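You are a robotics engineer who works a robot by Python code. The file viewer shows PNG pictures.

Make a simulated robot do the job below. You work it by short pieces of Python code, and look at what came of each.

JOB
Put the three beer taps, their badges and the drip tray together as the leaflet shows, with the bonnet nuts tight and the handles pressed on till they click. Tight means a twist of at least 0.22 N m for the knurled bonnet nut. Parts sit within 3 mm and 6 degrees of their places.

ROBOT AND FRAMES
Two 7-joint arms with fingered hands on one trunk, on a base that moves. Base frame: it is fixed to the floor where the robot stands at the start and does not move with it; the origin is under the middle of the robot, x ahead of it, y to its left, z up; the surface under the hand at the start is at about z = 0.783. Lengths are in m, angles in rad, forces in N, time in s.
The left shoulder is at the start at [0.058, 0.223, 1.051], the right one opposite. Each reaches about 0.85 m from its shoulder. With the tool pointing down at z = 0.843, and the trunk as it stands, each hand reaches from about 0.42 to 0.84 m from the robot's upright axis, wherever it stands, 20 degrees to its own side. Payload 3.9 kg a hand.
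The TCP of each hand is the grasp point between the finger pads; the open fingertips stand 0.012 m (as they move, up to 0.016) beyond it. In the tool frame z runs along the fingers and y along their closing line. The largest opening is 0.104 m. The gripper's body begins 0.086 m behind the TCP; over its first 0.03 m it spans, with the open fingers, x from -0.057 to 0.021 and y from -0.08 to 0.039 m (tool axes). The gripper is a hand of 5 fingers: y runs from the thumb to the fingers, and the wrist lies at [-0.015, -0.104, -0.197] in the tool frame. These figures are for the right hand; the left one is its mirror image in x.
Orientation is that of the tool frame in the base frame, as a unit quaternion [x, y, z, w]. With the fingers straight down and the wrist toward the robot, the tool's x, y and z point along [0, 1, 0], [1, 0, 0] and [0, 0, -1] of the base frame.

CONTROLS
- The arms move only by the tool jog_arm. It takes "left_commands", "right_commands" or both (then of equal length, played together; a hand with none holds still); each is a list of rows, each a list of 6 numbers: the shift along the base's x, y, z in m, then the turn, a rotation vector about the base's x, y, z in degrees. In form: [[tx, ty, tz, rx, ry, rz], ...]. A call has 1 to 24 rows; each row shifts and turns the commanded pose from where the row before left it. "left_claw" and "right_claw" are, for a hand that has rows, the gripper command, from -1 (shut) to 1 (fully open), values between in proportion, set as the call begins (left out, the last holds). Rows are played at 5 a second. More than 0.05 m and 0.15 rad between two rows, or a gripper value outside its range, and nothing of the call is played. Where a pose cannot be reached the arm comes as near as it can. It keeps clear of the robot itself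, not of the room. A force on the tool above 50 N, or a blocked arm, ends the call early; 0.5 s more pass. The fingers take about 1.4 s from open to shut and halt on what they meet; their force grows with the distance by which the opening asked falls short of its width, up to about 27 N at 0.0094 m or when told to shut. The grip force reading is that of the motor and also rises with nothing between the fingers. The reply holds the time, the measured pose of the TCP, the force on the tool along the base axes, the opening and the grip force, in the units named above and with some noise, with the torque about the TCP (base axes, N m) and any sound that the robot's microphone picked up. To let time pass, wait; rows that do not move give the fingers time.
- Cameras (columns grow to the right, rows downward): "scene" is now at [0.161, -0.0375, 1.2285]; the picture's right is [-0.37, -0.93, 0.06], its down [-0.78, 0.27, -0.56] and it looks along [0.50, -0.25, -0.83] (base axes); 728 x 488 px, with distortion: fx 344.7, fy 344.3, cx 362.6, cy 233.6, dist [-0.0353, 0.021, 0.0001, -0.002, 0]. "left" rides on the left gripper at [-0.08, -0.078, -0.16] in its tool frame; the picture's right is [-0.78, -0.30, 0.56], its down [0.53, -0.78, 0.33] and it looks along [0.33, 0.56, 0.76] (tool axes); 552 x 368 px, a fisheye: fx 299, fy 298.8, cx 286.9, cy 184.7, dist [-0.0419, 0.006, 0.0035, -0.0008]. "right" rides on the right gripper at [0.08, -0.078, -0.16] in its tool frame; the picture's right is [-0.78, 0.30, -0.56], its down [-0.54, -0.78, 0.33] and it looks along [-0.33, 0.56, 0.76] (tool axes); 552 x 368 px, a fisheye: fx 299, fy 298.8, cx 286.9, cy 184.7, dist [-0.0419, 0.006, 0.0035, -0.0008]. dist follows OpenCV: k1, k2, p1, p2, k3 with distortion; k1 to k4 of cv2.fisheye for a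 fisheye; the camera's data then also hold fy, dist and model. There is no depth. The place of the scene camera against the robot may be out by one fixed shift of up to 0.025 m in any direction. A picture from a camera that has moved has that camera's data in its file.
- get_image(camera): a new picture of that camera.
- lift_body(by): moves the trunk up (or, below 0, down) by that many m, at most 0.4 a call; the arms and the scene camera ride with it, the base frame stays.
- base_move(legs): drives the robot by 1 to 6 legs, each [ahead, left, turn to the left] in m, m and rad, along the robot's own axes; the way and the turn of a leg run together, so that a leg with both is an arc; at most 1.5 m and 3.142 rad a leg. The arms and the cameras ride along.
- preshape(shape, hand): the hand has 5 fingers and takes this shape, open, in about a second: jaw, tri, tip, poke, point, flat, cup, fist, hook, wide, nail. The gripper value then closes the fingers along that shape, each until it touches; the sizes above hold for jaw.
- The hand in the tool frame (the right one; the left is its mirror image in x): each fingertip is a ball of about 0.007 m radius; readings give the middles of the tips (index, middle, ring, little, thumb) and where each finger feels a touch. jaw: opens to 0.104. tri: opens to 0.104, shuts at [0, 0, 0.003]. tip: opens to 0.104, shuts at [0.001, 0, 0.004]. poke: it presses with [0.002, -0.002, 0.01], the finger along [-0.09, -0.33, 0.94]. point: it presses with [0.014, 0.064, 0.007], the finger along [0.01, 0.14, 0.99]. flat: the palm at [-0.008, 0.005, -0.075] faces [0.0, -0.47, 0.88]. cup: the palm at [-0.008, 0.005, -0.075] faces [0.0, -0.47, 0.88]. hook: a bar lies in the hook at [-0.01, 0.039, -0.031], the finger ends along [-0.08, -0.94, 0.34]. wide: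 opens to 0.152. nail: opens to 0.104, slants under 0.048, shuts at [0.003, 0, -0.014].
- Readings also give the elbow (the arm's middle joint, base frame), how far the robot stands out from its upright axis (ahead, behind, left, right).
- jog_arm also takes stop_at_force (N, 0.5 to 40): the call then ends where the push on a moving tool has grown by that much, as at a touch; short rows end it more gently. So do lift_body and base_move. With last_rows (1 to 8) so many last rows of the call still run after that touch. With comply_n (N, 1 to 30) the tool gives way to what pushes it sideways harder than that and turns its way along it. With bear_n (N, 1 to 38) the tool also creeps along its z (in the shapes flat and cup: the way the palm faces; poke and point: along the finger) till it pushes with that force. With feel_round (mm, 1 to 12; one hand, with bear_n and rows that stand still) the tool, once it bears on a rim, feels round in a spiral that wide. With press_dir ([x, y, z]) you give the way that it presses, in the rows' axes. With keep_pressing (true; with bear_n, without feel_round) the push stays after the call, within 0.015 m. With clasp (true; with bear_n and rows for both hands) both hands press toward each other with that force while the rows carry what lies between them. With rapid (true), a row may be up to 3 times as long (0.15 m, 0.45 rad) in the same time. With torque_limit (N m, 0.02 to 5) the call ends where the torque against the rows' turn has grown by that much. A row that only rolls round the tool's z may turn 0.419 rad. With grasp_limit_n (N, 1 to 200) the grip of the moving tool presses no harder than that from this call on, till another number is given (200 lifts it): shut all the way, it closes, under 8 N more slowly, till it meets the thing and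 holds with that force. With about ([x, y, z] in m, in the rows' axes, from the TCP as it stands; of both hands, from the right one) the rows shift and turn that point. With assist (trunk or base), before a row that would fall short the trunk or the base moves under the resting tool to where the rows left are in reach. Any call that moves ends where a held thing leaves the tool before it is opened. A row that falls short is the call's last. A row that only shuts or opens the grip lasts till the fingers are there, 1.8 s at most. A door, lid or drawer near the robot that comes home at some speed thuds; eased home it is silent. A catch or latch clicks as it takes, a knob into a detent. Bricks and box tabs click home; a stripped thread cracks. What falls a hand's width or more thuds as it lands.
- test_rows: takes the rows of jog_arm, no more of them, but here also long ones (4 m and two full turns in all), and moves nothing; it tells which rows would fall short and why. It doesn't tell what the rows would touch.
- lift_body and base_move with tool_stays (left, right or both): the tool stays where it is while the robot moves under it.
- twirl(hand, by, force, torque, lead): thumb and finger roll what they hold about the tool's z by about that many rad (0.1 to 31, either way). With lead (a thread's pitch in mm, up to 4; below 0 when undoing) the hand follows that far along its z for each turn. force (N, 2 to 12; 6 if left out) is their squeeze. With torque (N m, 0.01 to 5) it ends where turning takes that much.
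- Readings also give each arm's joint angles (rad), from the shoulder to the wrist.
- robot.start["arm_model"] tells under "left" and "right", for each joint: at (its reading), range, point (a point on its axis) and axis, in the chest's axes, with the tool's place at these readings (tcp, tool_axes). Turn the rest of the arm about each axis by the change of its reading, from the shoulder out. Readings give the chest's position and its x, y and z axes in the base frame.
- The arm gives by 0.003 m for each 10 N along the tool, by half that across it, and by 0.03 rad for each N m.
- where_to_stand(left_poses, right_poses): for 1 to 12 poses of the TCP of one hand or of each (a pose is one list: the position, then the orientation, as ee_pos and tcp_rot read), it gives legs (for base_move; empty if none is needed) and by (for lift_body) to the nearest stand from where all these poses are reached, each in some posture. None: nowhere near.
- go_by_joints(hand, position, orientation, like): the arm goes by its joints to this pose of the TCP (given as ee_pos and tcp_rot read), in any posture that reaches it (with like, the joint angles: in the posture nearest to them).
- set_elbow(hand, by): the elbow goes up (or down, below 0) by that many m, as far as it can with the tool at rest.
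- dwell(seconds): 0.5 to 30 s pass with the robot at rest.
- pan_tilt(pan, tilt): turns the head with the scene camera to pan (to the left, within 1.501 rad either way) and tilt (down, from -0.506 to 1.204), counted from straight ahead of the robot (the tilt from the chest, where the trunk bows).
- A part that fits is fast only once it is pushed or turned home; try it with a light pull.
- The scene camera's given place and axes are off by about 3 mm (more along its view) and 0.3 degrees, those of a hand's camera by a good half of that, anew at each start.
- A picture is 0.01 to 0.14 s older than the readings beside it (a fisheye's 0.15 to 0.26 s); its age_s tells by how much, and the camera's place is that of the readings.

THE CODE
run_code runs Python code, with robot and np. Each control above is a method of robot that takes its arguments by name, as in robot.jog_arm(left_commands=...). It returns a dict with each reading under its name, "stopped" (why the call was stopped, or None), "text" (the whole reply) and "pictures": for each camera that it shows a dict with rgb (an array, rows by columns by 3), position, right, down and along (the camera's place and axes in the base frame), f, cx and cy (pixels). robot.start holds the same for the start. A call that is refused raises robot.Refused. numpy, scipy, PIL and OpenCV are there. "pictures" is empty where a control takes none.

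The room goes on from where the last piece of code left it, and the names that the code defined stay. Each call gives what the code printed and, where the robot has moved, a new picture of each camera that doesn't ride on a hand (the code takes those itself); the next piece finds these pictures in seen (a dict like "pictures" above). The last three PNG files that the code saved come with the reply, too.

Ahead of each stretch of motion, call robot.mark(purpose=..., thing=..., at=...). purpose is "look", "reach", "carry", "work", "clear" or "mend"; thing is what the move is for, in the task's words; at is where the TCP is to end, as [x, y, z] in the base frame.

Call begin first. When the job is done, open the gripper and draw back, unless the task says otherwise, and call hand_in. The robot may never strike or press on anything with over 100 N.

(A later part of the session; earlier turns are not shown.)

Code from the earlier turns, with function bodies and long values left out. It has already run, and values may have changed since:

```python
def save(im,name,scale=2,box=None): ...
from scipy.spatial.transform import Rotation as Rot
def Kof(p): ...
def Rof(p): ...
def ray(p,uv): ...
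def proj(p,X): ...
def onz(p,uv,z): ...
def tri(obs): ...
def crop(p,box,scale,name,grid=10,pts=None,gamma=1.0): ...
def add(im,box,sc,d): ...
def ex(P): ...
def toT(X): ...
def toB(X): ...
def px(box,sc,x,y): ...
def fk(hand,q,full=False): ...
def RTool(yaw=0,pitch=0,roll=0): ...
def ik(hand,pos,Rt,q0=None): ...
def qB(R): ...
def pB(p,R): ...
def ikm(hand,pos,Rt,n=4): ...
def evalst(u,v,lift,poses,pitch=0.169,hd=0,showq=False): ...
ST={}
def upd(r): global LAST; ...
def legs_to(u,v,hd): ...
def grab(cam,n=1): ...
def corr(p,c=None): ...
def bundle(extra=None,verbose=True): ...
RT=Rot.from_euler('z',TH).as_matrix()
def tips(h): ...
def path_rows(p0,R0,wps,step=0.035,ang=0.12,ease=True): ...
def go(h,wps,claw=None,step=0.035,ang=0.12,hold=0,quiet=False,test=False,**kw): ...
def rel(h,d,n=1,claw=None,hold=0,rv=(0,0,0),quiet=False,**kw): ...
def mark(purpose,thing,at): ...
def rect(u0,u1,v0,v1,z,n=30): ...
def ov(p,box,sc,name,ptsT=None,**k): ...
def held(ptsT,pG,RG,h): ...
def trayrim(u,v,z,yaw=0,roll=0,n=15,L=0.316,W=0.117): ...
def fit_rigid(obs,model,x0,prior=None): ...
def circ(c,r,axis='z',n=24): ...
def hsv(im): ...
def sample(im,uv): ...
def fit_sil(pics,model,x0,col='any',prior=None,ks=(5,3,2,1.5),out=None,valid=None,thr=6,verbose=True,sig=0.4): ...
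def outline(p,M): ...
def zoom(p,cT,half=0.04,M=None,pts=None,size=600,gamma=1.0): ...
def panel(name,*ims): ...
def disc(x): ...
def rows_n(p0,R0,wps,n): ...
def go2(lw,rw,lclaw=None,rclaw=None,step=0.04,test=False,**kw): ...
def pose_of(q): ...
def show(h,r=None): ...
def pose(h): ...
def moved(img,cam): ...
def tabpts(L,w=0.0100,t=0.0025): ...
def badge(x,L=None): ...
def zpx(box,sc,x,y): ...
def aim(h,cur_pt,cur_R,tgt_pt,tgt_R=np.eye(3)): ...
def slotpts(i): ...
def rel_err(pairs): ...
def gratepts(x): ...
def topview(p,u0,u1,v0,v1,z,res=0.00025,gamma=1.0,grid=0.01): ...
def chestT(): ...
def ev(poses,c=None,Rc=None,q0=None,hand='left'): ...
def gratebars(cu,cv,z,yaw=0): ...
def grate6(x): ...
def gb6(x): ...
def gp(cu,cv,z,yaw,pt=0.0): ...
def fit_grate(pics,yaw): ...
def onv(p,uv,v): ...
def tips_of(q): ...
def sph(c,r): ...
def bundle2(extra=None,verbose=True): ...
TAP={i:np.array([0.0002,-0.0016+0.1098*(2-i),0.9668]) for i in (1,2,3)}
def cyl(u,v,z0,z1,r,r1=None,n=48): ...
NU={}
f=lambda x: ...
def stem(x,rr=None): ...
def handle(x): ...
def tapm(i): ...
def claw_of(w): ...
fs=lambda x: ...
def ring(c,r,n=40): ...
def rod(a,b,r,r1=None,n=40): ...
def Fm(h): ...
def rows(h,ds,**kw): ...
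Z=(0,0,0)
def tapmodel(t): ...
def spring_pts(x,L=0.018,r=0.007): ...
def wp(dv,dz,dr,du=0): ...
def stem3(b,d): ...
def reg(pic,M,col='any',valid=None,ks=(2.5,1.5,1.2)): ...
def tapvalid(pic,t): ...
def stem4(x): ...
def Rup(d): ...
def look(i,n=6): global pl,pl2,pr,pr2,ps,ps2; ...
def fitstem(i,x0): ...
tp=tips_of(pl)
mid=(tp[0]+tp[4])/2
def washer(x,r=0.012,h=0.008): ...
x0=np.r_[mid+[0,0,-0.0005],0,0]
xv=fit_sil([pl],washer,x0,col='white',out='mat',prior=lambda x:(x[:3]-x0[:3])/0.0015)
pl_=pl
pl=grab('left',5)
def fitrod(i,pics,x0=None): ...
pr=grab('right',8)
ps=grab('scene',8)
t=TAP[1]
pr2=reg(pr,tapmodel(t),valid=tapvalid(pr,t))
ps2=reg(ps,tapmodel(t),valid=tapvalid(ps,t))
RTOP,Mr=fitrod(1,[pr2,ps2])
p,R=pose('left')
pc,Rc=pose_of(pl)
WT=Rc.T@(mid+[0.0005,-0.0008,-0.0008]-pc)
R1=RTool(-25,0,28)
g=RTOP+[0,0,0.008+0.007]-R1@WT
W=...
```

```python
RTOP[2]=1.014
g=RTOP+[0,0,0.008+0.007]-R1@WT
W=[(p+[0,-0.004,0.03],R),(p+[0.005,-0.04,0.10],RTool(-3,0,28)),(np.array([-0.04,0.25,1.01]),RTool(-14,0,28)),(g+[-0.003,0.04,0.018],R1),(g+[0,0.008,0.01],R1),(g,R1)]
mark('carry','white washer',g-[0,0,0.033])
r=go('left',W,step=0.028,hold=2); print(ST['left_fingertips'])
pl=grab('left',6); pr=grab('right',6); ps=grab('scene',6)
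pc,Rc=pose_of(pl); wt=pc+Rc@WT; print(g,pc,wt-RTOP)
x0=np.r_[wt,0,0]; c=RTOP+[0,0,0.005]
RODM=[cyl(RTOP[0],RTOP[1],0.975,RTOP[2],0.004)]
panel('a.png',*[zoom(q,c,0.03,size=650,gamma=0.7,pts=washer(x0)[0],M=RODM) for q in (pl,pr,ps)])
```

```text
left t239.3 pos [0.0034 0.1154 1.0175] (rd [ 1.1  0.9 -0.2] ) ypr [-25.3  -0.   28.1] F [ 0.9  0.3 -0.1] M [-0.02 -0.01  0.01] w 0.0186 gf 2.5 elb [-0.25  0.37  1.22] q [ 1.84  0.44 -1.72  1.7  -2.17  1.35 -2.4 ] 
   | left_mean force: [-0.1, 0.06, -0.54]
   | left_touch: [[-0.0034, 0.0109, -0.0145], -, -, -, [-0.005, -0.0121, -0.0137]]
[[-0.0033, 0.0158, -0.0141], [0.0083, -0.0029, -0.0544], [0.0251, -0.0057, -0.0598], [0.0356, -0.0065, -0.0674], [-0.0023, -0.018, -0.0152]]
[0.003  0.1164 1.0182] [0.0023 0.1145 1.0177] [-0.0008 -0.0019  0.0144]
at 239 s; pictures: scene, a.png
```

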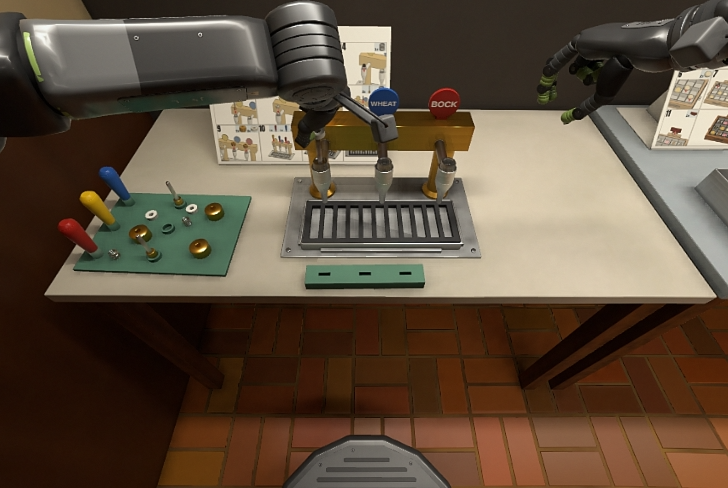

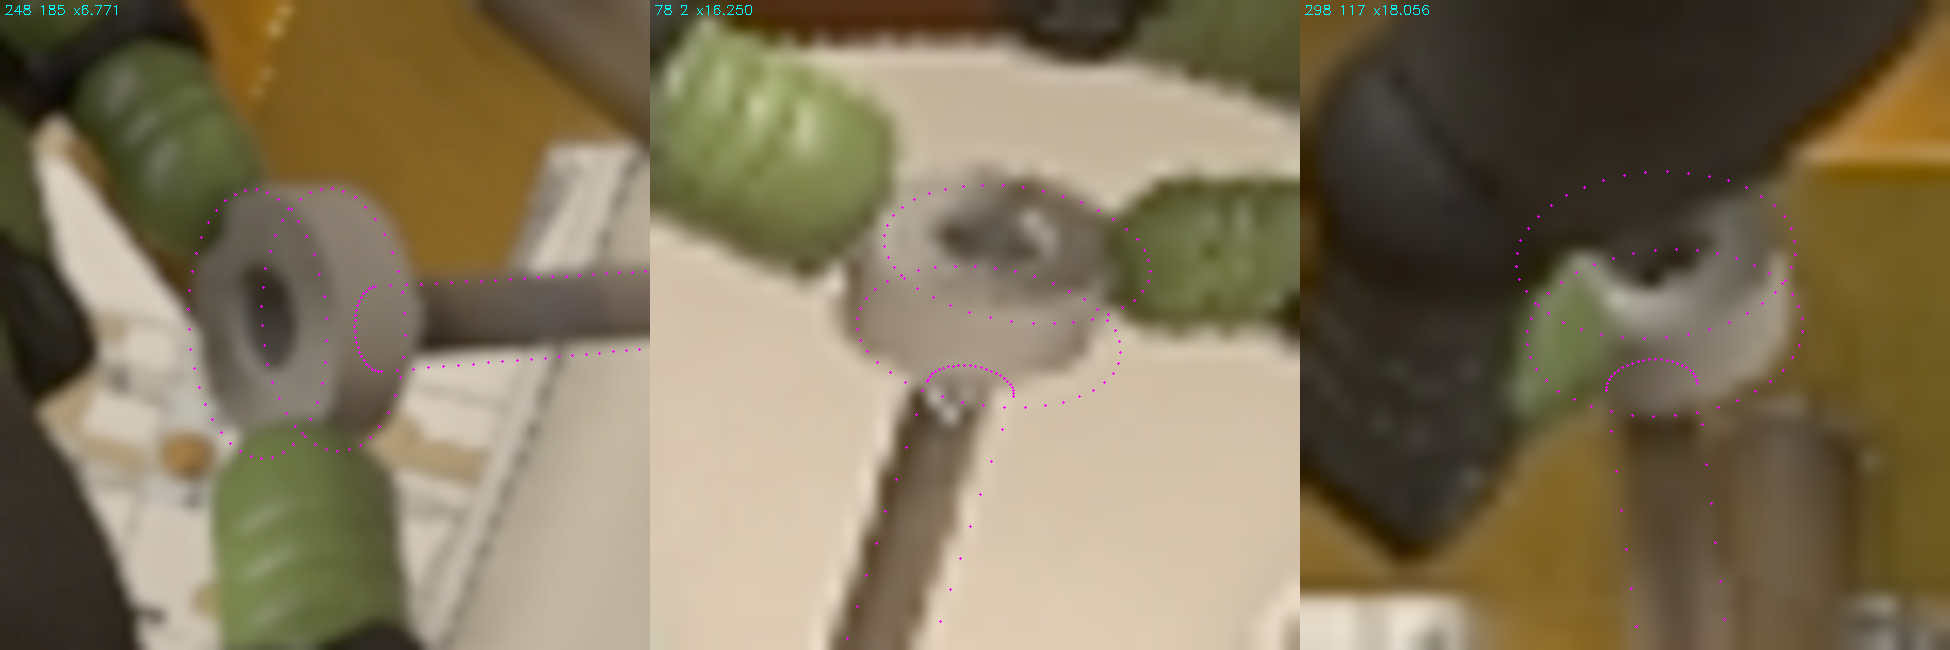

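```python
r=rows('left',[(0.0011,0.0014,-0.002),(0,0,-0.0028),Z,Z])
pl=grab('left',6); pr=grab('right',6); ps=grab('scene',6)
pc,Rc=pose_of(pl); wt=pc+Rc@WT; print(pc,wt-RTOP)
x0=np.r_[wt,0,0]; c=RTOP+[0,0,0.002]
panel('a.png',*[zoom(q,c,0.03,size=650,gamma=0.7,pts=washer(x0)[0],M=RODM) for q in (pl,pr,ps)])
```

```text
left t240.9 pos [0.0038 0.1166 1.0134] (rd [-0.1  0.8 -1. ] ) ypr [-25.4  -0.   28.2] F [-0.3 -0.1  0.3] M [0.01 0.03 0.05] w 0.0186 gf 2.7 elb [-0.25  0.37  1.22] q [ 1.83  0.45 -1.73  1.7  -2.18  1.35 -2.39] 
   | left_mean force: [0.09, -0.01, -0.13]
   | left_touch: [[-0.004, 0.0107, -0.0138], -, -, -, [-0.0047, -0.0124, -0.0141]]
   Fm(T) [ 0.09  0.03 -0.13]
[0.0039 0.1158 1.0143] [ 0.0008 -0.0005  0.0111]
at 241 s; pictures: scene, a.png
```

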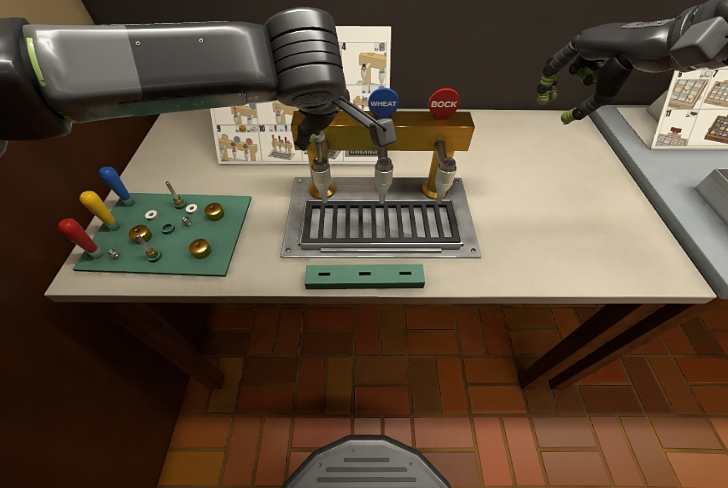

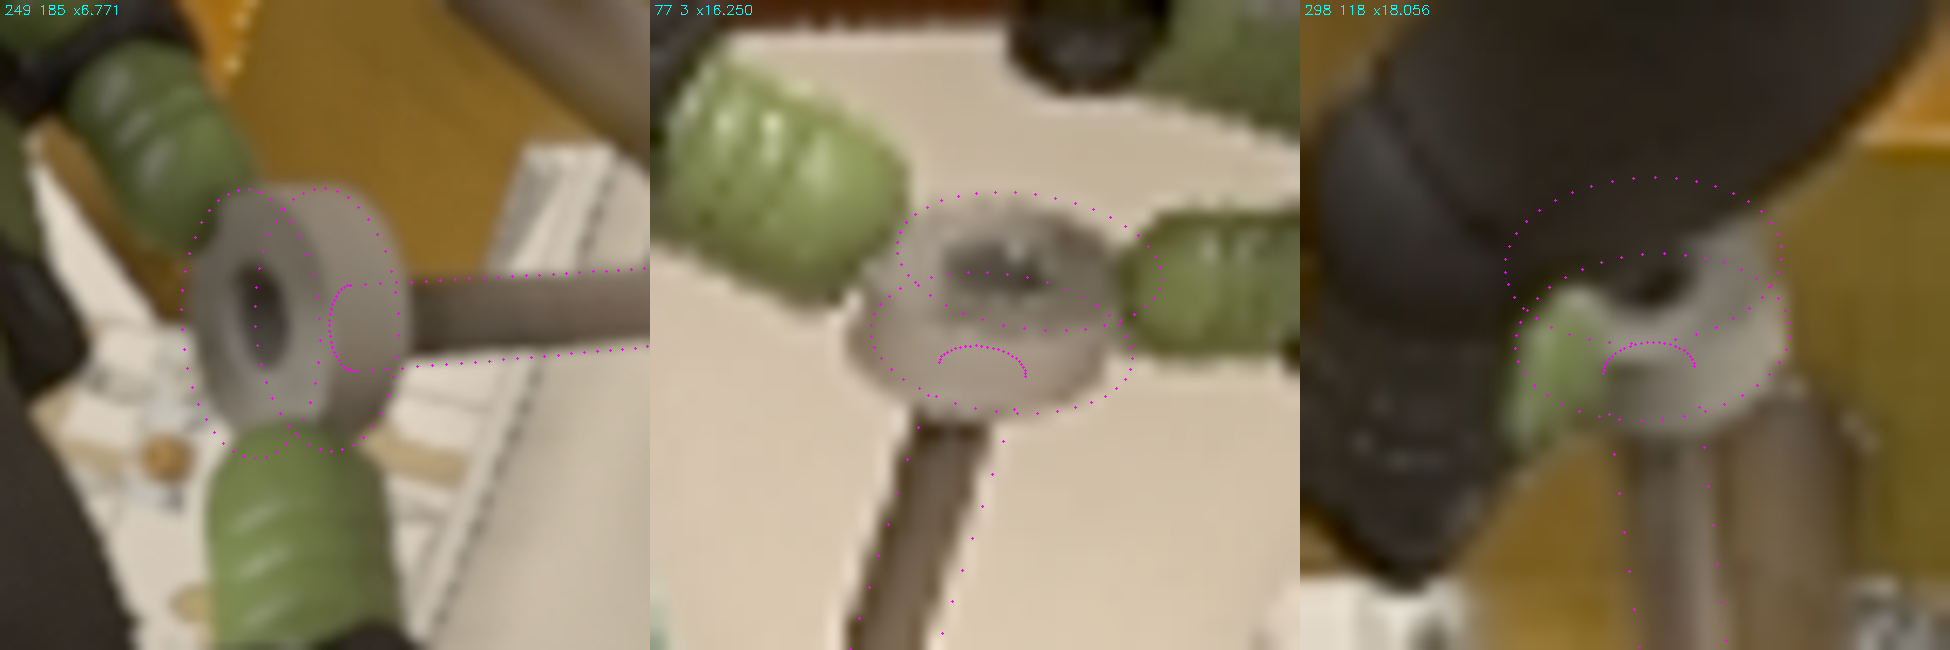

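```python
r=rows('left',[(0,0.0003,-0.0015),(0,0,-0.0015),(0,0,-0.002),(0,0,-0.002),(0,0,-0.003),Z,Z],stop_at_force=1.8)
pl=grab('left',4); pr=grab('right',4); ps=grab('scene',4)
pc,Rc=pose_of(pl); wt=pc+Rc@WT; print(pc,wt-RTOP)
x0=np.r_[wt,0,0]; c=RTOP+[0,0,-0.002]
panel('a.png',*[zoom(q,c,0.03,size=650,gamma=0.7,pts=washer(x0)[0],M=RODM) for q in (pl,pr,ps)])
```

```text
left t242.6 pos [0.0053 0.1186 1.0024] (rd [-0.3 -0.7 -1.6] ) ypr [-25.2  -0.1  28.2] F [ 0.6  0.5 -0.5] M [ 0.01 -0.02 -0.02] w 0.0194 gf 3.9 elb [-0.25  0.37  1.21] q [ 1.82  0.45 -1.74  1.7  -2.2   1.34 -2.38] 
   | left_mean force: [0.23, -0.18, -0.19]
   | left_touch: [[-0.0047, 0.0102, -0.0147], -, -, -, [-0.0038, -0.0119, -0.0134]]
   Fm(T) [ 0.28 -0.08 -0.19]
[0.0057 0.1193 1.0039] [0.0026 0.0028 0.0007]
at 243 s; pictures: scene, a.png
```

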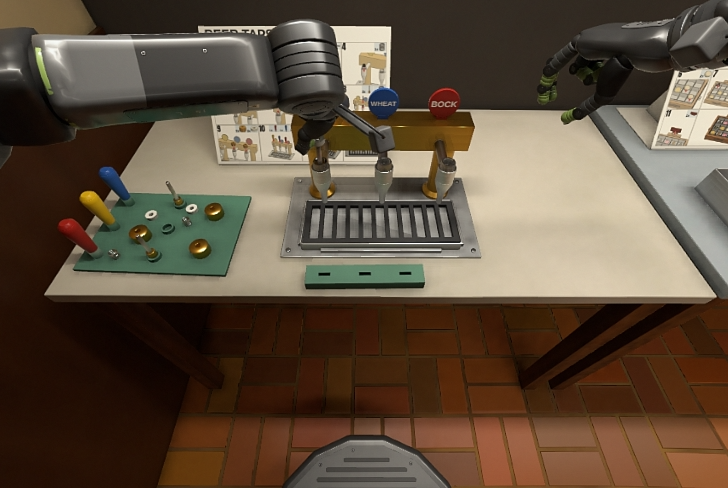

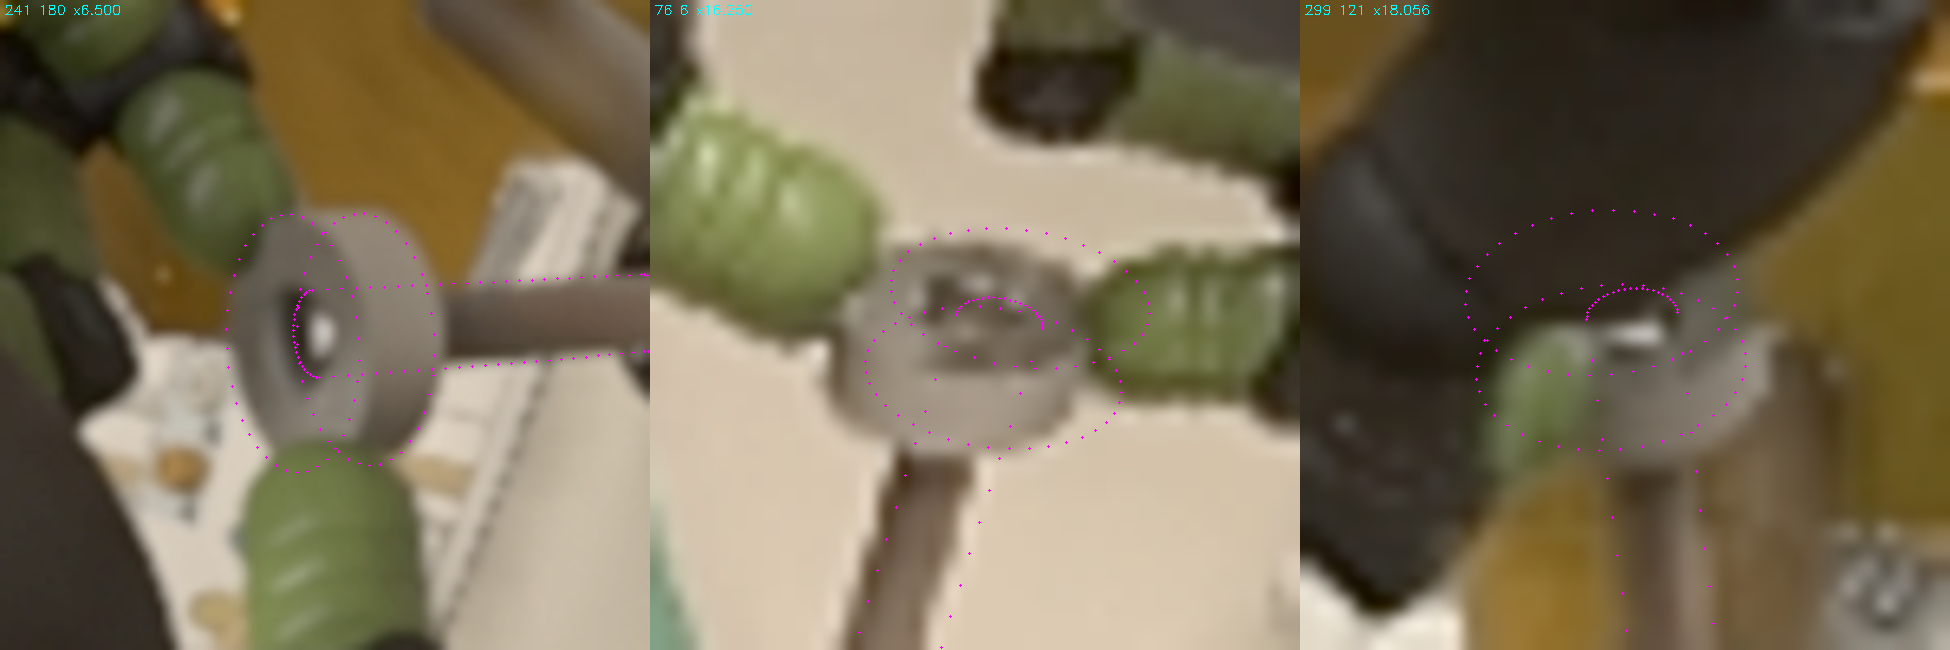

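```python
r=rows('left',[(-0.0005,-0.0005,-0.005),(0,0,-0.005),(0,0,-0.005)],stop_at_force=2.5)
mark('clear','white washer',pose('left')[0]+[0,0.02,0.04])
r=rows('left',[Z,Z],claw=claw_of(0.036)); print(ST['left_fingertips'])
pl=grab('left',4); pr=grab('right',4); ps=grab('scene',4)
c=TAP[1]+[0,0,0.02]
x0=np.r_[TAP[1]+[0,0,0.008],0,0]
panel('a.png',*[zoom(q,c,0.045,size=650,gamma=0.7,pts=washer(x0)[0]) for q in (pl,pr,ps)])
```

```text
left t243.7 pos [0.0039 0.1164 0.9875] (rd [-0.8 -0.4 -0.9] ) ypr [-25.3  -0.1  28.2] F [-0.  -0.2 -0.2] M [-0.01 -0.02 -0.01] w 0.0194 gf 3.4 elb [-0.25  0.37  1.21] q [ 1.79  0.44 -1.76  1.7  -2.23  1.32 -2.36] 
   | left_touch: [[-0.0039, 0.011, -0.0145], -, -, -, [-0.0047, -0.0119, -0.0144]]
   Fm(T) [-0.01 -0.22 -0.2 ]
left t245.5 pos [0.0037 0.1163 0.9879] (rd [-0.8 -0.4 -0.8] ) ypr [-25.3  -0.   28.2] F [-0.1 -0.7  1.2] M [-0.01  0.02  0.02] w 0.0356 gf 0.0 elb [-0.25  0.37  1.21] q [ 1.8   0.44 -1.76  1.7  -2.23  1.32 -2.36] 
   | left_mean force: [-0.01, -0.06, 0.32]
   | left_touch: [-, [0.0064, 0.0031, -0.0258], -, -, -]
   Fm(T) [ 0.01 -0.06  0.32]
[[-0.0016, 0.025, -0.0143], [0.0089, -0.0039, -0.0473], [0.0249, -0.0067, -0.0563], [0.036, -0.0079, -0.0624], [-0.002, -0.0265, -0.0153]]
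at 245 s; pictures: scene, a.png
```

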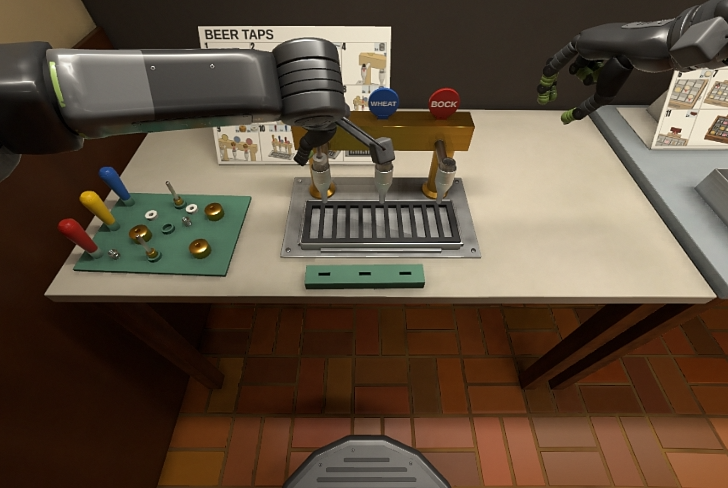

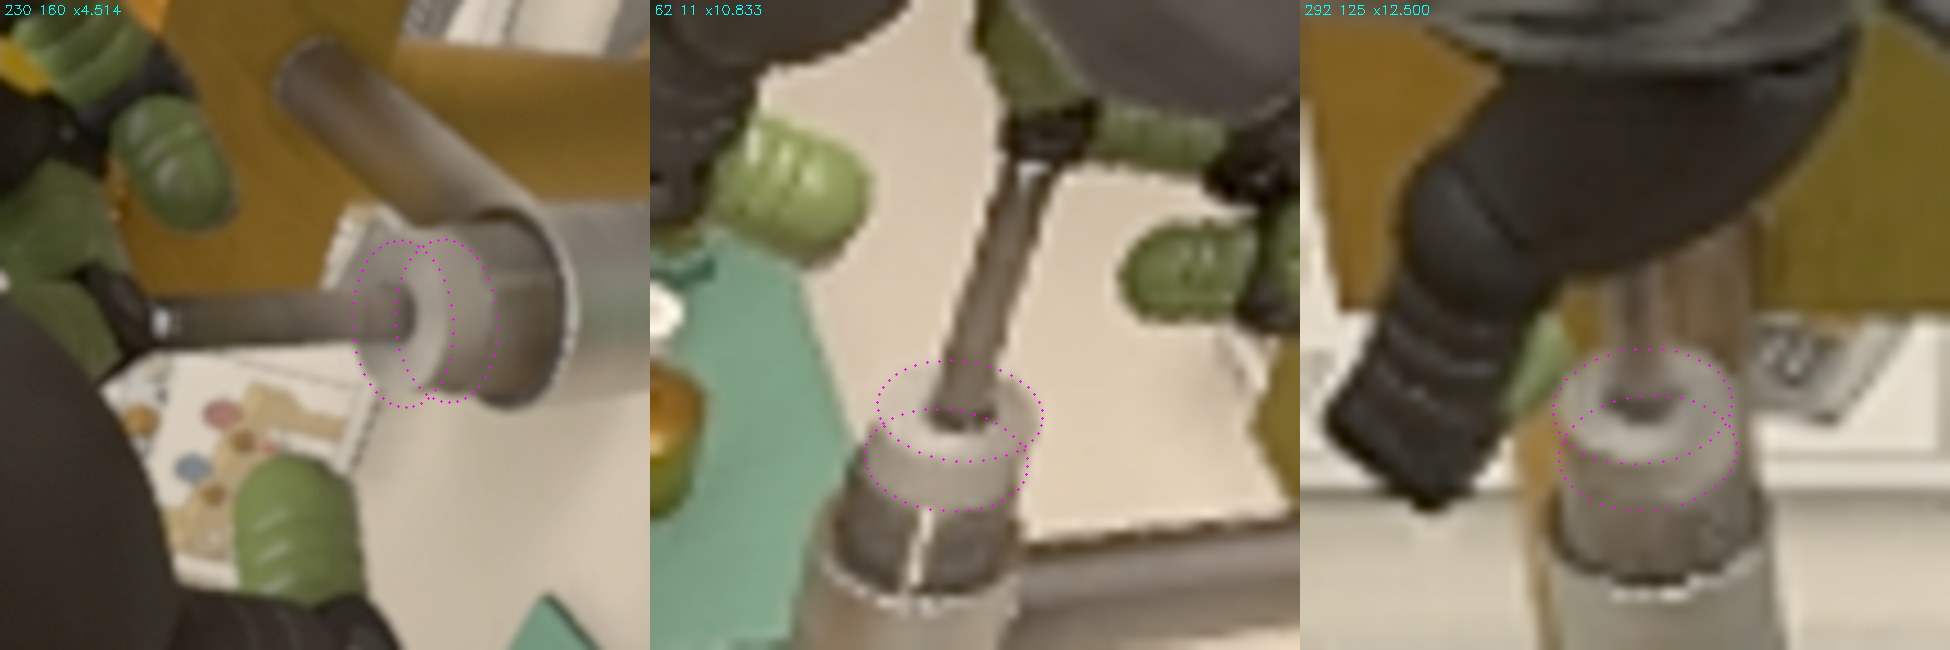

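```python
def test_sweep(h,i,y0,y1,z=0.975,via=None):
    p,R=pose(h); P=np.r_[TAP[i][:2],z]; ys=np.linspace(y0,y1,int(abs(y1-y0)/10)+1)
    W=([] if via is None else via)+[(P+[0,0,0.07],RTool(y0/2)),(P+[0,0,0.07],RTool(y0))]+[(P,RTool(y)) for y in ys]
    rws=[]
    for pp,RR in W:
        rws.append(np.r_[RT@(pp-p),RT@np.degrees(Rot.from_matrix(RR@R.T).as_rotvec())].tolist()); p,R=pp,RR
    n0=len(W)-len(ys)
    print(h,i,'row',n0+1,'= yaw',y0,'step',np.sign(y1-y0)*10,'->',robot.test_rows(**{h+'_commands':rws[:24]})['text'][:700])
test_sweep('left',1,0,130); test_sweep('left',1,0,-70)
test_sweep('left',2,0,130); test_sweep('left',2,0,-70)
test_sweep('left',3,0,130); test_sweep('left',3,0,-70)
test_sweep('right',3,0,70); test_sweep('right',3,0,-130)
test_sweep('right',2,0,70); test_sweep('right',2,0,-130)
print(robot.start['arm_model']['left'])
```

```text
left 1 row 3 = yaw 0 step 10 -> left hand would fall short: row 16 (row 16: joint 3, 6 at its end (1 is at the shoulder); short by 0.002 m and 0.105 rad; no clear posture reaches the last pose from here; it does with the base 0.1 m ahead and 0.0 to the left; it does with the tool turned by [-0.506, -0.157, 0.0] rad about the base axes; with assist the robot looks for a place from which the rows are in reach)
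left fingertips at the last pose, as now bent (base frame): [[0.454, -0.186, 0.988], [0.451, -0.216, 1.021], [0.437, -0.224, 1.03], [0.426, -0.229, 1.036], [0.469, -0.235, 0.989]]
left 1 row 3 = yaw 0 step -10 -> left hand would fall short: row 8, 9, 10 (row 8: joint 7 at its end (1 is at the shoulder); short by 0.0 m and 0.087 rad; another posture of the arm reaches the last pose; with assist the robot looks for a place from which the rows are in reach)
left fingertips at the last pose, as now bent (base frame): [[0.456, -0.235, 0.988], [0.468, -0.208, 1.021], [0.485, -0.205, 1.03], [0.497, -0.205, 1.036], [0.459, -0.184, 0.989]]
left 2 row 3 = yaw 0 step 10 -> left hand would fall short: row 13, 14, 15, 16 (row 13: joint 2, 6 at its end (1 is at the shoulder); short by 0.002 m and 0.175 rad; no clear posture reaches the last pose from here; it does with the base 0.071 m ahead and -0.071 to the left and the trunk moved by -0.15; it does with the tool turned by [-0.506, -0.157, 0.0] rad about the base axes; with assist the robot looks for a place from which the rows are in reach)
left fingertips at the last pose, as now bent (base frame): [[0.411, -0.287, 0.988], [0.409, -0.317, 1.021], [0.394, -0.325, 1.03], [0.383, -0.33, 1.036], [0.426, -0.336, 0.989]]
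left 2 row 3 = yaw 0 step -10 -> left hand would fall short: row 9, 10 (row 9: joint 7 at its end (1 is at the shoulder); short by 0.0 m and 0.14 rad; another posture of the arm reaches the last pose; with assist the robot looks for a place from which the rows are in reach)
left fingertips at the last pose, as now bent (base frame): [[0.413, -0.336, 0.988], [0.426, -0.309, 1.021], [0.442, -0.306, 1.03], [0.454, -0.306, 1.036], [0.416, -0.286, 0.989]]
left 3 row 3 = yaw 0 step 10 -> left hand would fall short: row 8, 9, 10, 11, 12, 13, 14, 15, 16 (row 8: joint 2 at its end (1 is at the shoulder); short by 0.001 m and 0.192 rad; no clear posture reaches the last pose from here; it does with the base 0.141 m ahead and -0.141 to the left; with assist the robot looks for a place from which the rows are in reach)
left fingertips at the last pose, as now bent (base frame): [[0.368, -0.388, 0.988], [0.366, -0.418, 1.021], [0.352, -0.427, 1.03], [0.34, -0.431, 1.036], [0.383, -0.437, 0.989]]
left 3 row 3 = yaw 0 step -10 -> left hand would fall short: row 9, 10 (row 9: joint 7 at its end (1 is at the shoulder); short by 0.001 m and 0.105 rad; another posture of the arm reaches the last pose; with assist the robot looks for a place from which the rows are in reach)
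left fingertips at the last pose, as now bent (base frame): [[0.37, -0.438, 0.988], [0.383, -0.41, 1.021], [0.399, -0.407, 1.03], [0.411, -0.407, 1.036], [0.373, -0.387, 0.989]]
right 3 row 3 = yaw 0 step 10 -> right hand would fall short: row 8, 9, 10 (row 8: joint 7 at its end (1 is at the shoulder); short by 0.0 m and 0.14 rad; another posture of the arm reaches the last pose; with assist the robot looks for a place from which the rows are in reach)
right fingertips at the last pose, as now bent (base frame): [[0.381, -0.392, 0.97], [0.394, -0.403, 0.97], [0.388, -0.435, 1.03], [0.396, -0.444, 1.036], [0.36, -0.428, 0.971]]
right 3 row 3 = yaw 0 step -10 -> every row is in reach
right fingertips at the last pose, as now bent (base frame): [[0.36, -0.43, 0.97], [0.353, -0.415, 0.97], [0.369, -0.387, 1.03], [0.365, -0.376, 1.036], [0.393, -0.403, 0.971]]
right 2 row 3 = yaw 0 step 10 -> right hand would fall short: row 9, 10 (row 9: joint 7 at its end (1 is at the shoulder); short by 0.0 m and 0.175 rad; another posture of the arm reaches the last pose; with assist the robot looks for a place from which the rows are in reach)
right fingertips at the last pose, as now bent (base frame): [[0.424, -0.291, 0.97], [0.437, -0.302, 0.97], [0.431, -0.334, 1.03], [0.439, -0.343, 1.036], [0.403, -0.327, 0.971]]
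right 2 row 3 = yaw 0 step -10 -> right hand would fall short: row 5, 6, 7, 8, 9, 10, 11, 12, 13, 14, 15, 16 (row 5: the arm would meet the other arm; short by 0.0 m and 0.052 rad; no clear posture reaches the last pose from here; it does with the base 0.071 m ahead and 0.071 to the left; it does with the tool turned by [0.244, -0.471, 0.0] rad about the base axes; with assist the robot looks for a place from which the rows are in reach)
right fingertips at the last pose, as now bent (base frame): [[0.403, -0.329, 0.97], [0.396, -0.313, 0.97], [0.412, -0.286, 1.03], [0.407, -0.275, 1.036], [0.436, -0.302, 0.971]]
{'at': [2.11778, 0.38781, -1.20637, 1.51547, -1.83923, 1.80973, -2.0916], 'range': [[-1.15192, 2.96706], [-0.40143, 2.56563], [-2.56563, 2.56563], [0.03491, 2.51327], [-2.86234, 2.86234], [-2.00713, 2.00713], [-3.00197, 3.00197]], 'point': [[0.038, 0.1547, 0.0002], [0.038, 0.2242, 0.0001], [0.1156, 0.2614, 0.0476], [0.2991, 0.3309, 0.168], [0.3301, 0.258, 0.2269], [0.3628, 0.0848, 0.3329], [0.4028, 0.0847, 0.2952]], 'axis': [[-0.0002, -1.0, 0.0011], [-0.5216, 0.001, 0.8532], [-0.7899, -0.3786, -0.4825], [0.6023, -0.3308, -0.7265], [-0.1589, 0.8422, -0.5153], [0.5945, 0.4983, 0.631], [-0.7282, 0.0009, 0.6854]], 'slides': [False, False, False, False, False, False, False], 'tcp': [0.4991, 0.0696, 0.1562], 'tool_axes': [[0.0001, 1.0, -0.0012], [0.9856, 0.0001, 0.1691], [0.1691, -0.0012, -0.9856]]}
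at 245 s; pictures: scene
```

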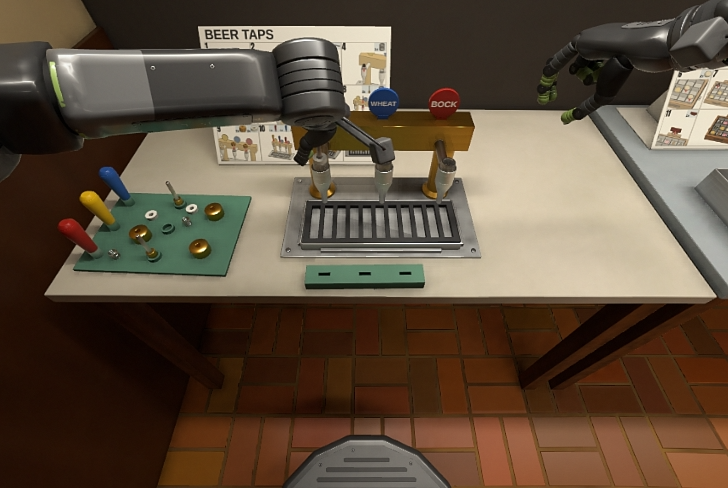

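```python
p,R=pose('left'); N=NU['C']; Rg=RTool(0,0,0)
h0=np.array([N[0],N[1]-0.004,0.885])
W=[(p+[0,0,0.02],R),(p+[0,0.012,0.05],RTool(-24,0,26)),(np.array([-0.02,0.20,1.03]),RTool(-14,0,15)),(np.array([-0.055,0.32,0.95]),RTool(-3,0,3)),(h0,Rg)]
go('left',W,test=True)
mark('reach','bonnet nut',[N[0],N[1],0.804])
r=go('left',W,step=0.04)
r=upd(robot.preshape(shape='tri',hand='left'))
r=go('left',[(np.array([N[0],N[1],0.85]),Rg),(np.array([N[0],N[1],0.818]),Rg)],claw=claw_of(0.05),step=0.018,hold=2,grasp_limit_n=12); print(ST['left_fingertips'])
pl=grab('left',5); tp=tips_of(pl); print(pose_of(pl)[0],tp.round(4))
def nutm(x,r=0.0175):
    b=np.array(x[:3]); d=np.array([x[3],x[4],1.]); d/=np.linalg.norm(d)
    return [np.vstack([rod(b,b+d*0.0215,r),rod(b,b+d*0.0245,r-0.003),rod(b,b+d*0.026,r-0.008)])]
xn=fit_sil([pl],lambda x:nutm([x[0],x[1],0.7885,0,0],x[2]),[N[0],N[1],0.0175],col='notmat',out='mat')
cs=np.array([N[0],N[1],0.805]); Mn=nutm([xn[0],xn[1],0.7885,0,0],xn[2])
panel('a.png',zoom(pl,cs,0.05,size=650,gamma=0.7,M=Mn,pts=tp),zoom(grab('scene',3),cs+[0,0.0,0.02],0.06,size=650,gamma=0.7,M=Mn),zoom(grab('right',3),cs+[0,0,0.01],0.05,size=650,gamma=0.7,M=Mn))
pr=grab('right',6); ps=grab('scene',6)
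panel('b.png',zoom(pr,TAP[1]+[0,0,0.02],0.04,size=650,gamma=0.7,pts=washer(np.r_[TAP[1]+[0,0,0.008],0,0])[0],M=RODM),zoom(ps,TAP[1]+[0,0,0.02],0.04,size=650,gamma=0.7,M=RODM))
```

```text
11 every row is in reach
left fingertips at the last pose, as now bent (base frame): [[0.516, 0.027, 0.898], [0.494, 0.048, 0.931], [0.497, 0.064, 0.94], [0.501, 0.076, 0.946], [0.469, 0.047, 0.899]]
left t248.6 pos [-0.0655  0.3518  0.8842] (rd [-0.5  0.  -0.2] ) ypr [-0.1 -0.4 -0.1] F [0.5 0.  0.6] M [-0.02  0.01  0.  ] w 0.0356 gf 0.1 elb [-0.41  0.54  1.14] q [ 1.54  1.2  -1.72  1.89 -2.17  0.92 -2.23] 
left t251.5 pos [-0.0638  0.354   0.8188] (rd [-1.   0.3 -0.8] ) ypr [ 0.4  0.  -0.1] F [ 0.8 -0.1 -0.2] M [ 0.    0.   -0.02] w 0.0497 gf 0.2 elb [-0.4   0.53  1.13] q [ 1.41  1.15 -1.77  1.81 -2.34  0.78 -2.1 ] 
   | left_mean force: [0.36, -0.24, 0.16]
[[-0.0085, 0.0315, 0.0042], [0.0092, 0.0321, 0.0042], [0.0249, -0.0068, -0.0544], [0.0355, -0.0081, -0.0622], [-0.0002, -0.0333, 0.0031]]
[-0.0628  0.3537  0.8196] [[-0.0313  0.3454  0.8154]
 [-0.0308  0.3631  0.8154]
 [-0.0699  0.3786  0.8739]
 [-0.0712  0.3892  0.8817]
 [-0.0961  0.3533  0.8164]]
sil [-0.0643  0.3539  0.0177] n [(0, 0, 97)] med res px 0.32
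at 252 s; pictures: scene, a.png, b.png
```

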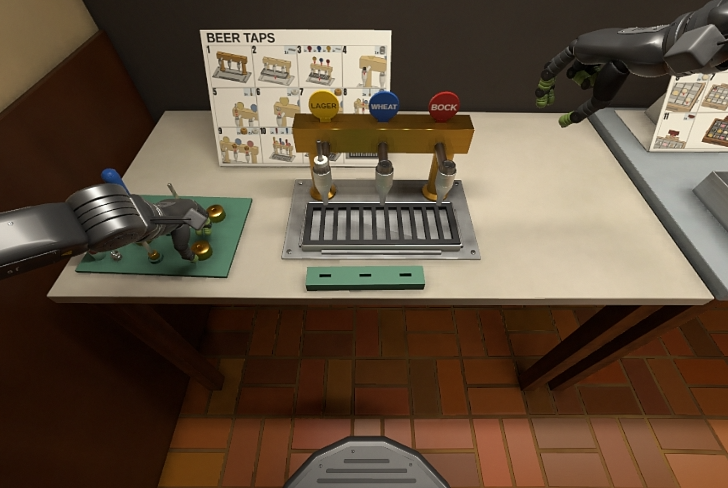

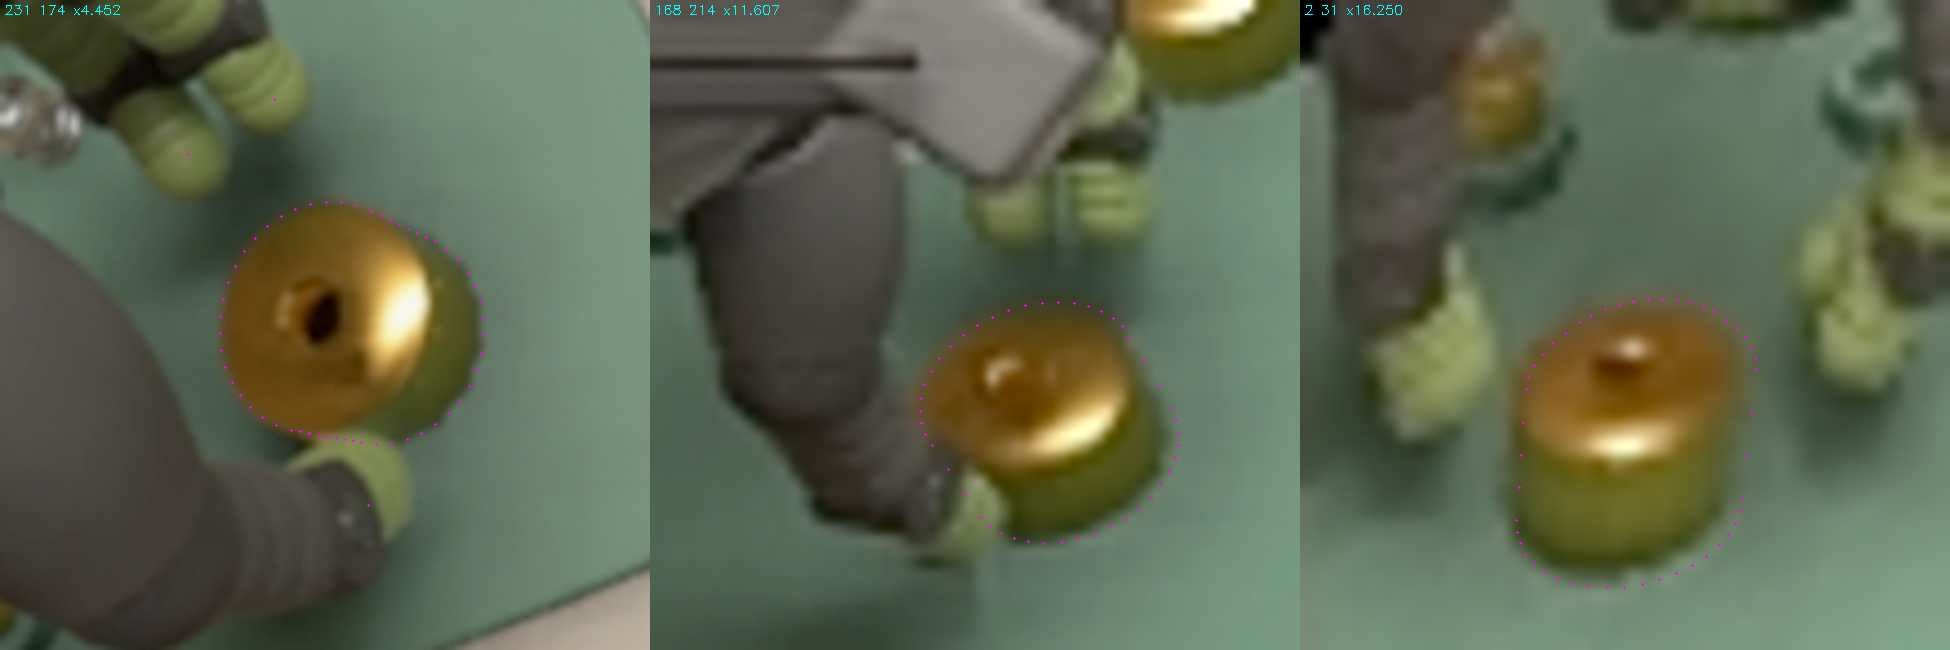

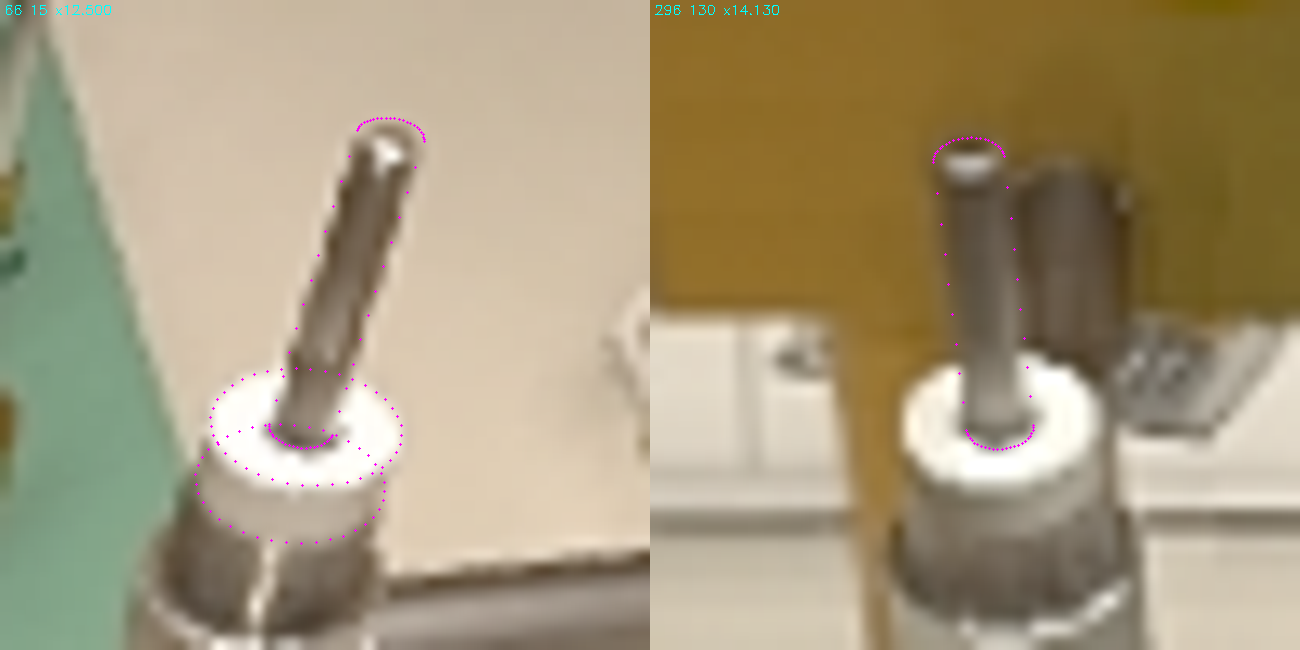

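```python
r=rows('left',[(-0.001,0,-0.007),(0,0,-0.0075),Z],stop_at_force=4)
r=rows('left',[Z],claw=-1,grasp_limit_n=12)
r=rows('left',[Z,Z]); print(ST['left_fingertips'])
pl=grab('left',5); tp=tips_of(pl); pc,Rc=pose_of(pl); print(pc,tp.round(4))
xn=fit_sil([pl],lambda x:nutm([x[0],x[1],0.7885,0,0],0.0176),xn[:2],col='notmat',out='mat')
NB=Rc.T@(np.r_[xn[:2],0.7885]-pc); print('nut bottom in tool',NB)
Mn=nutm([xn[0],xn[1],0.7885,0,0])
panel('a.png',zoom(pl,cs,0.05,size=650,gamma=0.7,M=Mn,pts=tp),zoom(grab('right',3),cs+[0,0,0.01],0.05,size=650,gamma=0.7,M=Mn))
```

```text
left t252.6 pos [-0.0656  0.3554  0.8046] (rd [ 0.2  0.  -0. ] ) ypr [ 0.3  0.  -0.1] F [-0.3 -0.4 -0.4] M [-0.02  0.01  0.03] w 0.0497 gf 0.0 elb [-0.4   0.54  1.12] q [ 1.38  1.14 -1.78  1.79 -2.38  0.76 -2.08] 
   Fm(T) [-0.25 -0.43 -0.4 ]
left t253.9 pos [-0.0657  0.3547  0.8035] (rd [-0.2 -0.7 -1.3] ) ypr [ 0.3  0.1 -0.1] F [ 0.7  0.9 -0.6] M [-0.01 -0.   -0.01] w 0.0286 gf 8.9 elb [-0.4   0.54  1.12] q [ 1.38  1.14 -1.78  1.79 -2.38  0.76 -2.08] 
   | left_mean force: [0.12, -0.35, 0.1]
   | left_touch: [[-0.0069, 0.015, 0.0041], [0.0069, 0.0156, 0.0042], -, -, [-0.0004, -0.0194, 0.0031]]
   Fm(T) [ 0.25 -0.28  0.1 ]
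left t254.8 pos [-0.0657  0.3548  0.8033] (rd [-0.2 -0.6 -1.3] ) ypr [ 0.3  0.1 -0.1] F [0.6 0.2 0.3] M [0.03 0.   0.01] w 0.0279 gf 11.6 elb [-0.4   0.54  1.12] q [ 1.38  1.14 -1.78  1.79 -2.38  0.76 -2.08] 
   | left_mean force: [0.1, 0.16, -0.01]
   | left_touch: [[-0.0072, 0.0148, 0.0036], [0.0066, 0.0158, 0.0038], -, -, [-0.0004, -0.0187, 0.0035]]
   Fm(T) [ 0.03  0.19 -0.01]
[[-0.0087, 0.0186, 0.0037], [0.0088, 0.0198, 0.0042], [0.0246, -0.0062, -0.0651], [0.0354, -0.0063, -0.0702], [0.0006, -0.0236, 0.0034]]
[-0.0655  0.3554  0.8047] [[-0.0468  0.3468  0.801 ]
 [-0.0457  0.3643  0.8005]
 [-0.0719  0.3801  0.8697]
 [-0.0721  0.3909  0.8748]
 [-0.0891  0.3559  0.8012]]
sil [-0.0666  0.3556] n [(0, 0, 60)] med res px 0.30
nut bottom in tool [ 0.0002 -0.0011  0.0162]
at 255 s; pictures: scene, a.png
```

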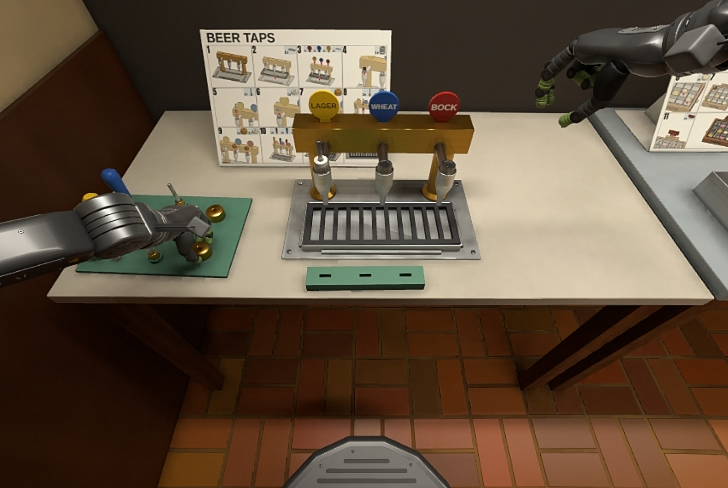

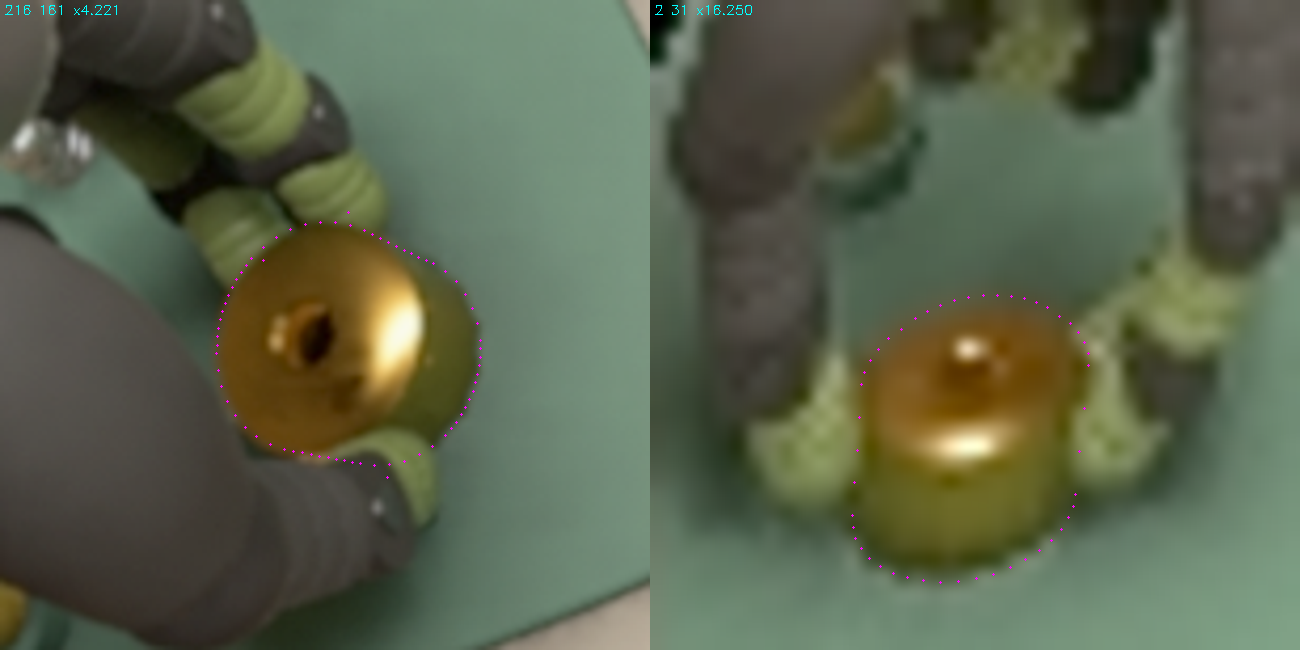

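```python
p,R=pose('left'); R1=RTool(90,0,0)
g=RTOP+[0,0,0.005]-R1@NB
W=[(p+[0,0,0.025],R),(p+[0.004,-0.02,0.10],RTool(8)),(np.array([-0.04,0.25,1.0]),RTool(40)),(g+[-0.008,0.05,0.018],RTool(72)),(g+[0,0.008,0.01],RTool(86)),(g,R1)]
go('left',W,test=True)
mark('carry','bonnet nut',TAP[1]+[0,0,0.014])
r=go('left',W,step=0.035,ang=0.13,hold=2); print(ST['left_fingertips'])
pl=grab('left',6); pr=grab('right',6); ps=grab('scene',6)
pc,Rc=pose_of(pl); nb=pc+Rc@NB; print(g,pc,nb-RTOP)
x0=np.r_[nb,0,0]; c=RTOP+[0,0,0.0]
panel('a.png',*[zoom(q,c,0.045,size=650,gamma=0.7,M=RODM+nutm(x0)+[cyl(*TAP[1][:2],0.9668,0.9748,0.012)]) for q in (pl,pr,ps)])
```

```text
16 every row is in reach
left fingertips at the last pose, as now bent (base frame): [[0.474, -0.197, 1.032], [0.458, -0.189, 1.032], [0.433, -0.207, 1.101], [0.423, -0.203, 1.106], [0.449, -0.233, 1.033]]
left t259.6 pos [-0.0008  0.1104  1.0362] (rd [-0.2  0.3  0.3] ) ypr [89.7  0.3  0.2] F [ 0.6  0.1 -1.4] M [0.01 0.01 0.01] w 0.028 gf 11.9 elb [-0.23  0.22  1.26] q [ 1.95 -0.02 -1.97  0.92 -1.52  1.94 -0.8 ] 
   | left_mean force: [0.09, 0.01, -0.99]
   | left_touch: [[-0.0083, 0.0149, 0.0039], [0.0066, 0.0154, 0.0033], -, -, [-0.0011, -0.0197, 0.0029]]
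[[-0.0087, 0.0186, 0.0037], [0.0079, 0.0198, 0.0039], [0.0253, -0.0034, -0.0657], [0.0374, -0.0048, -0.0702], [-0.0006, -0.0245, 0.0028]]
[-0.0004  0.1086  1.0352] [-0.0006  0.1101  1.0359] [-0.0002  0.0015  0.0058]
at 260 s; pictures: scene, a.png
```

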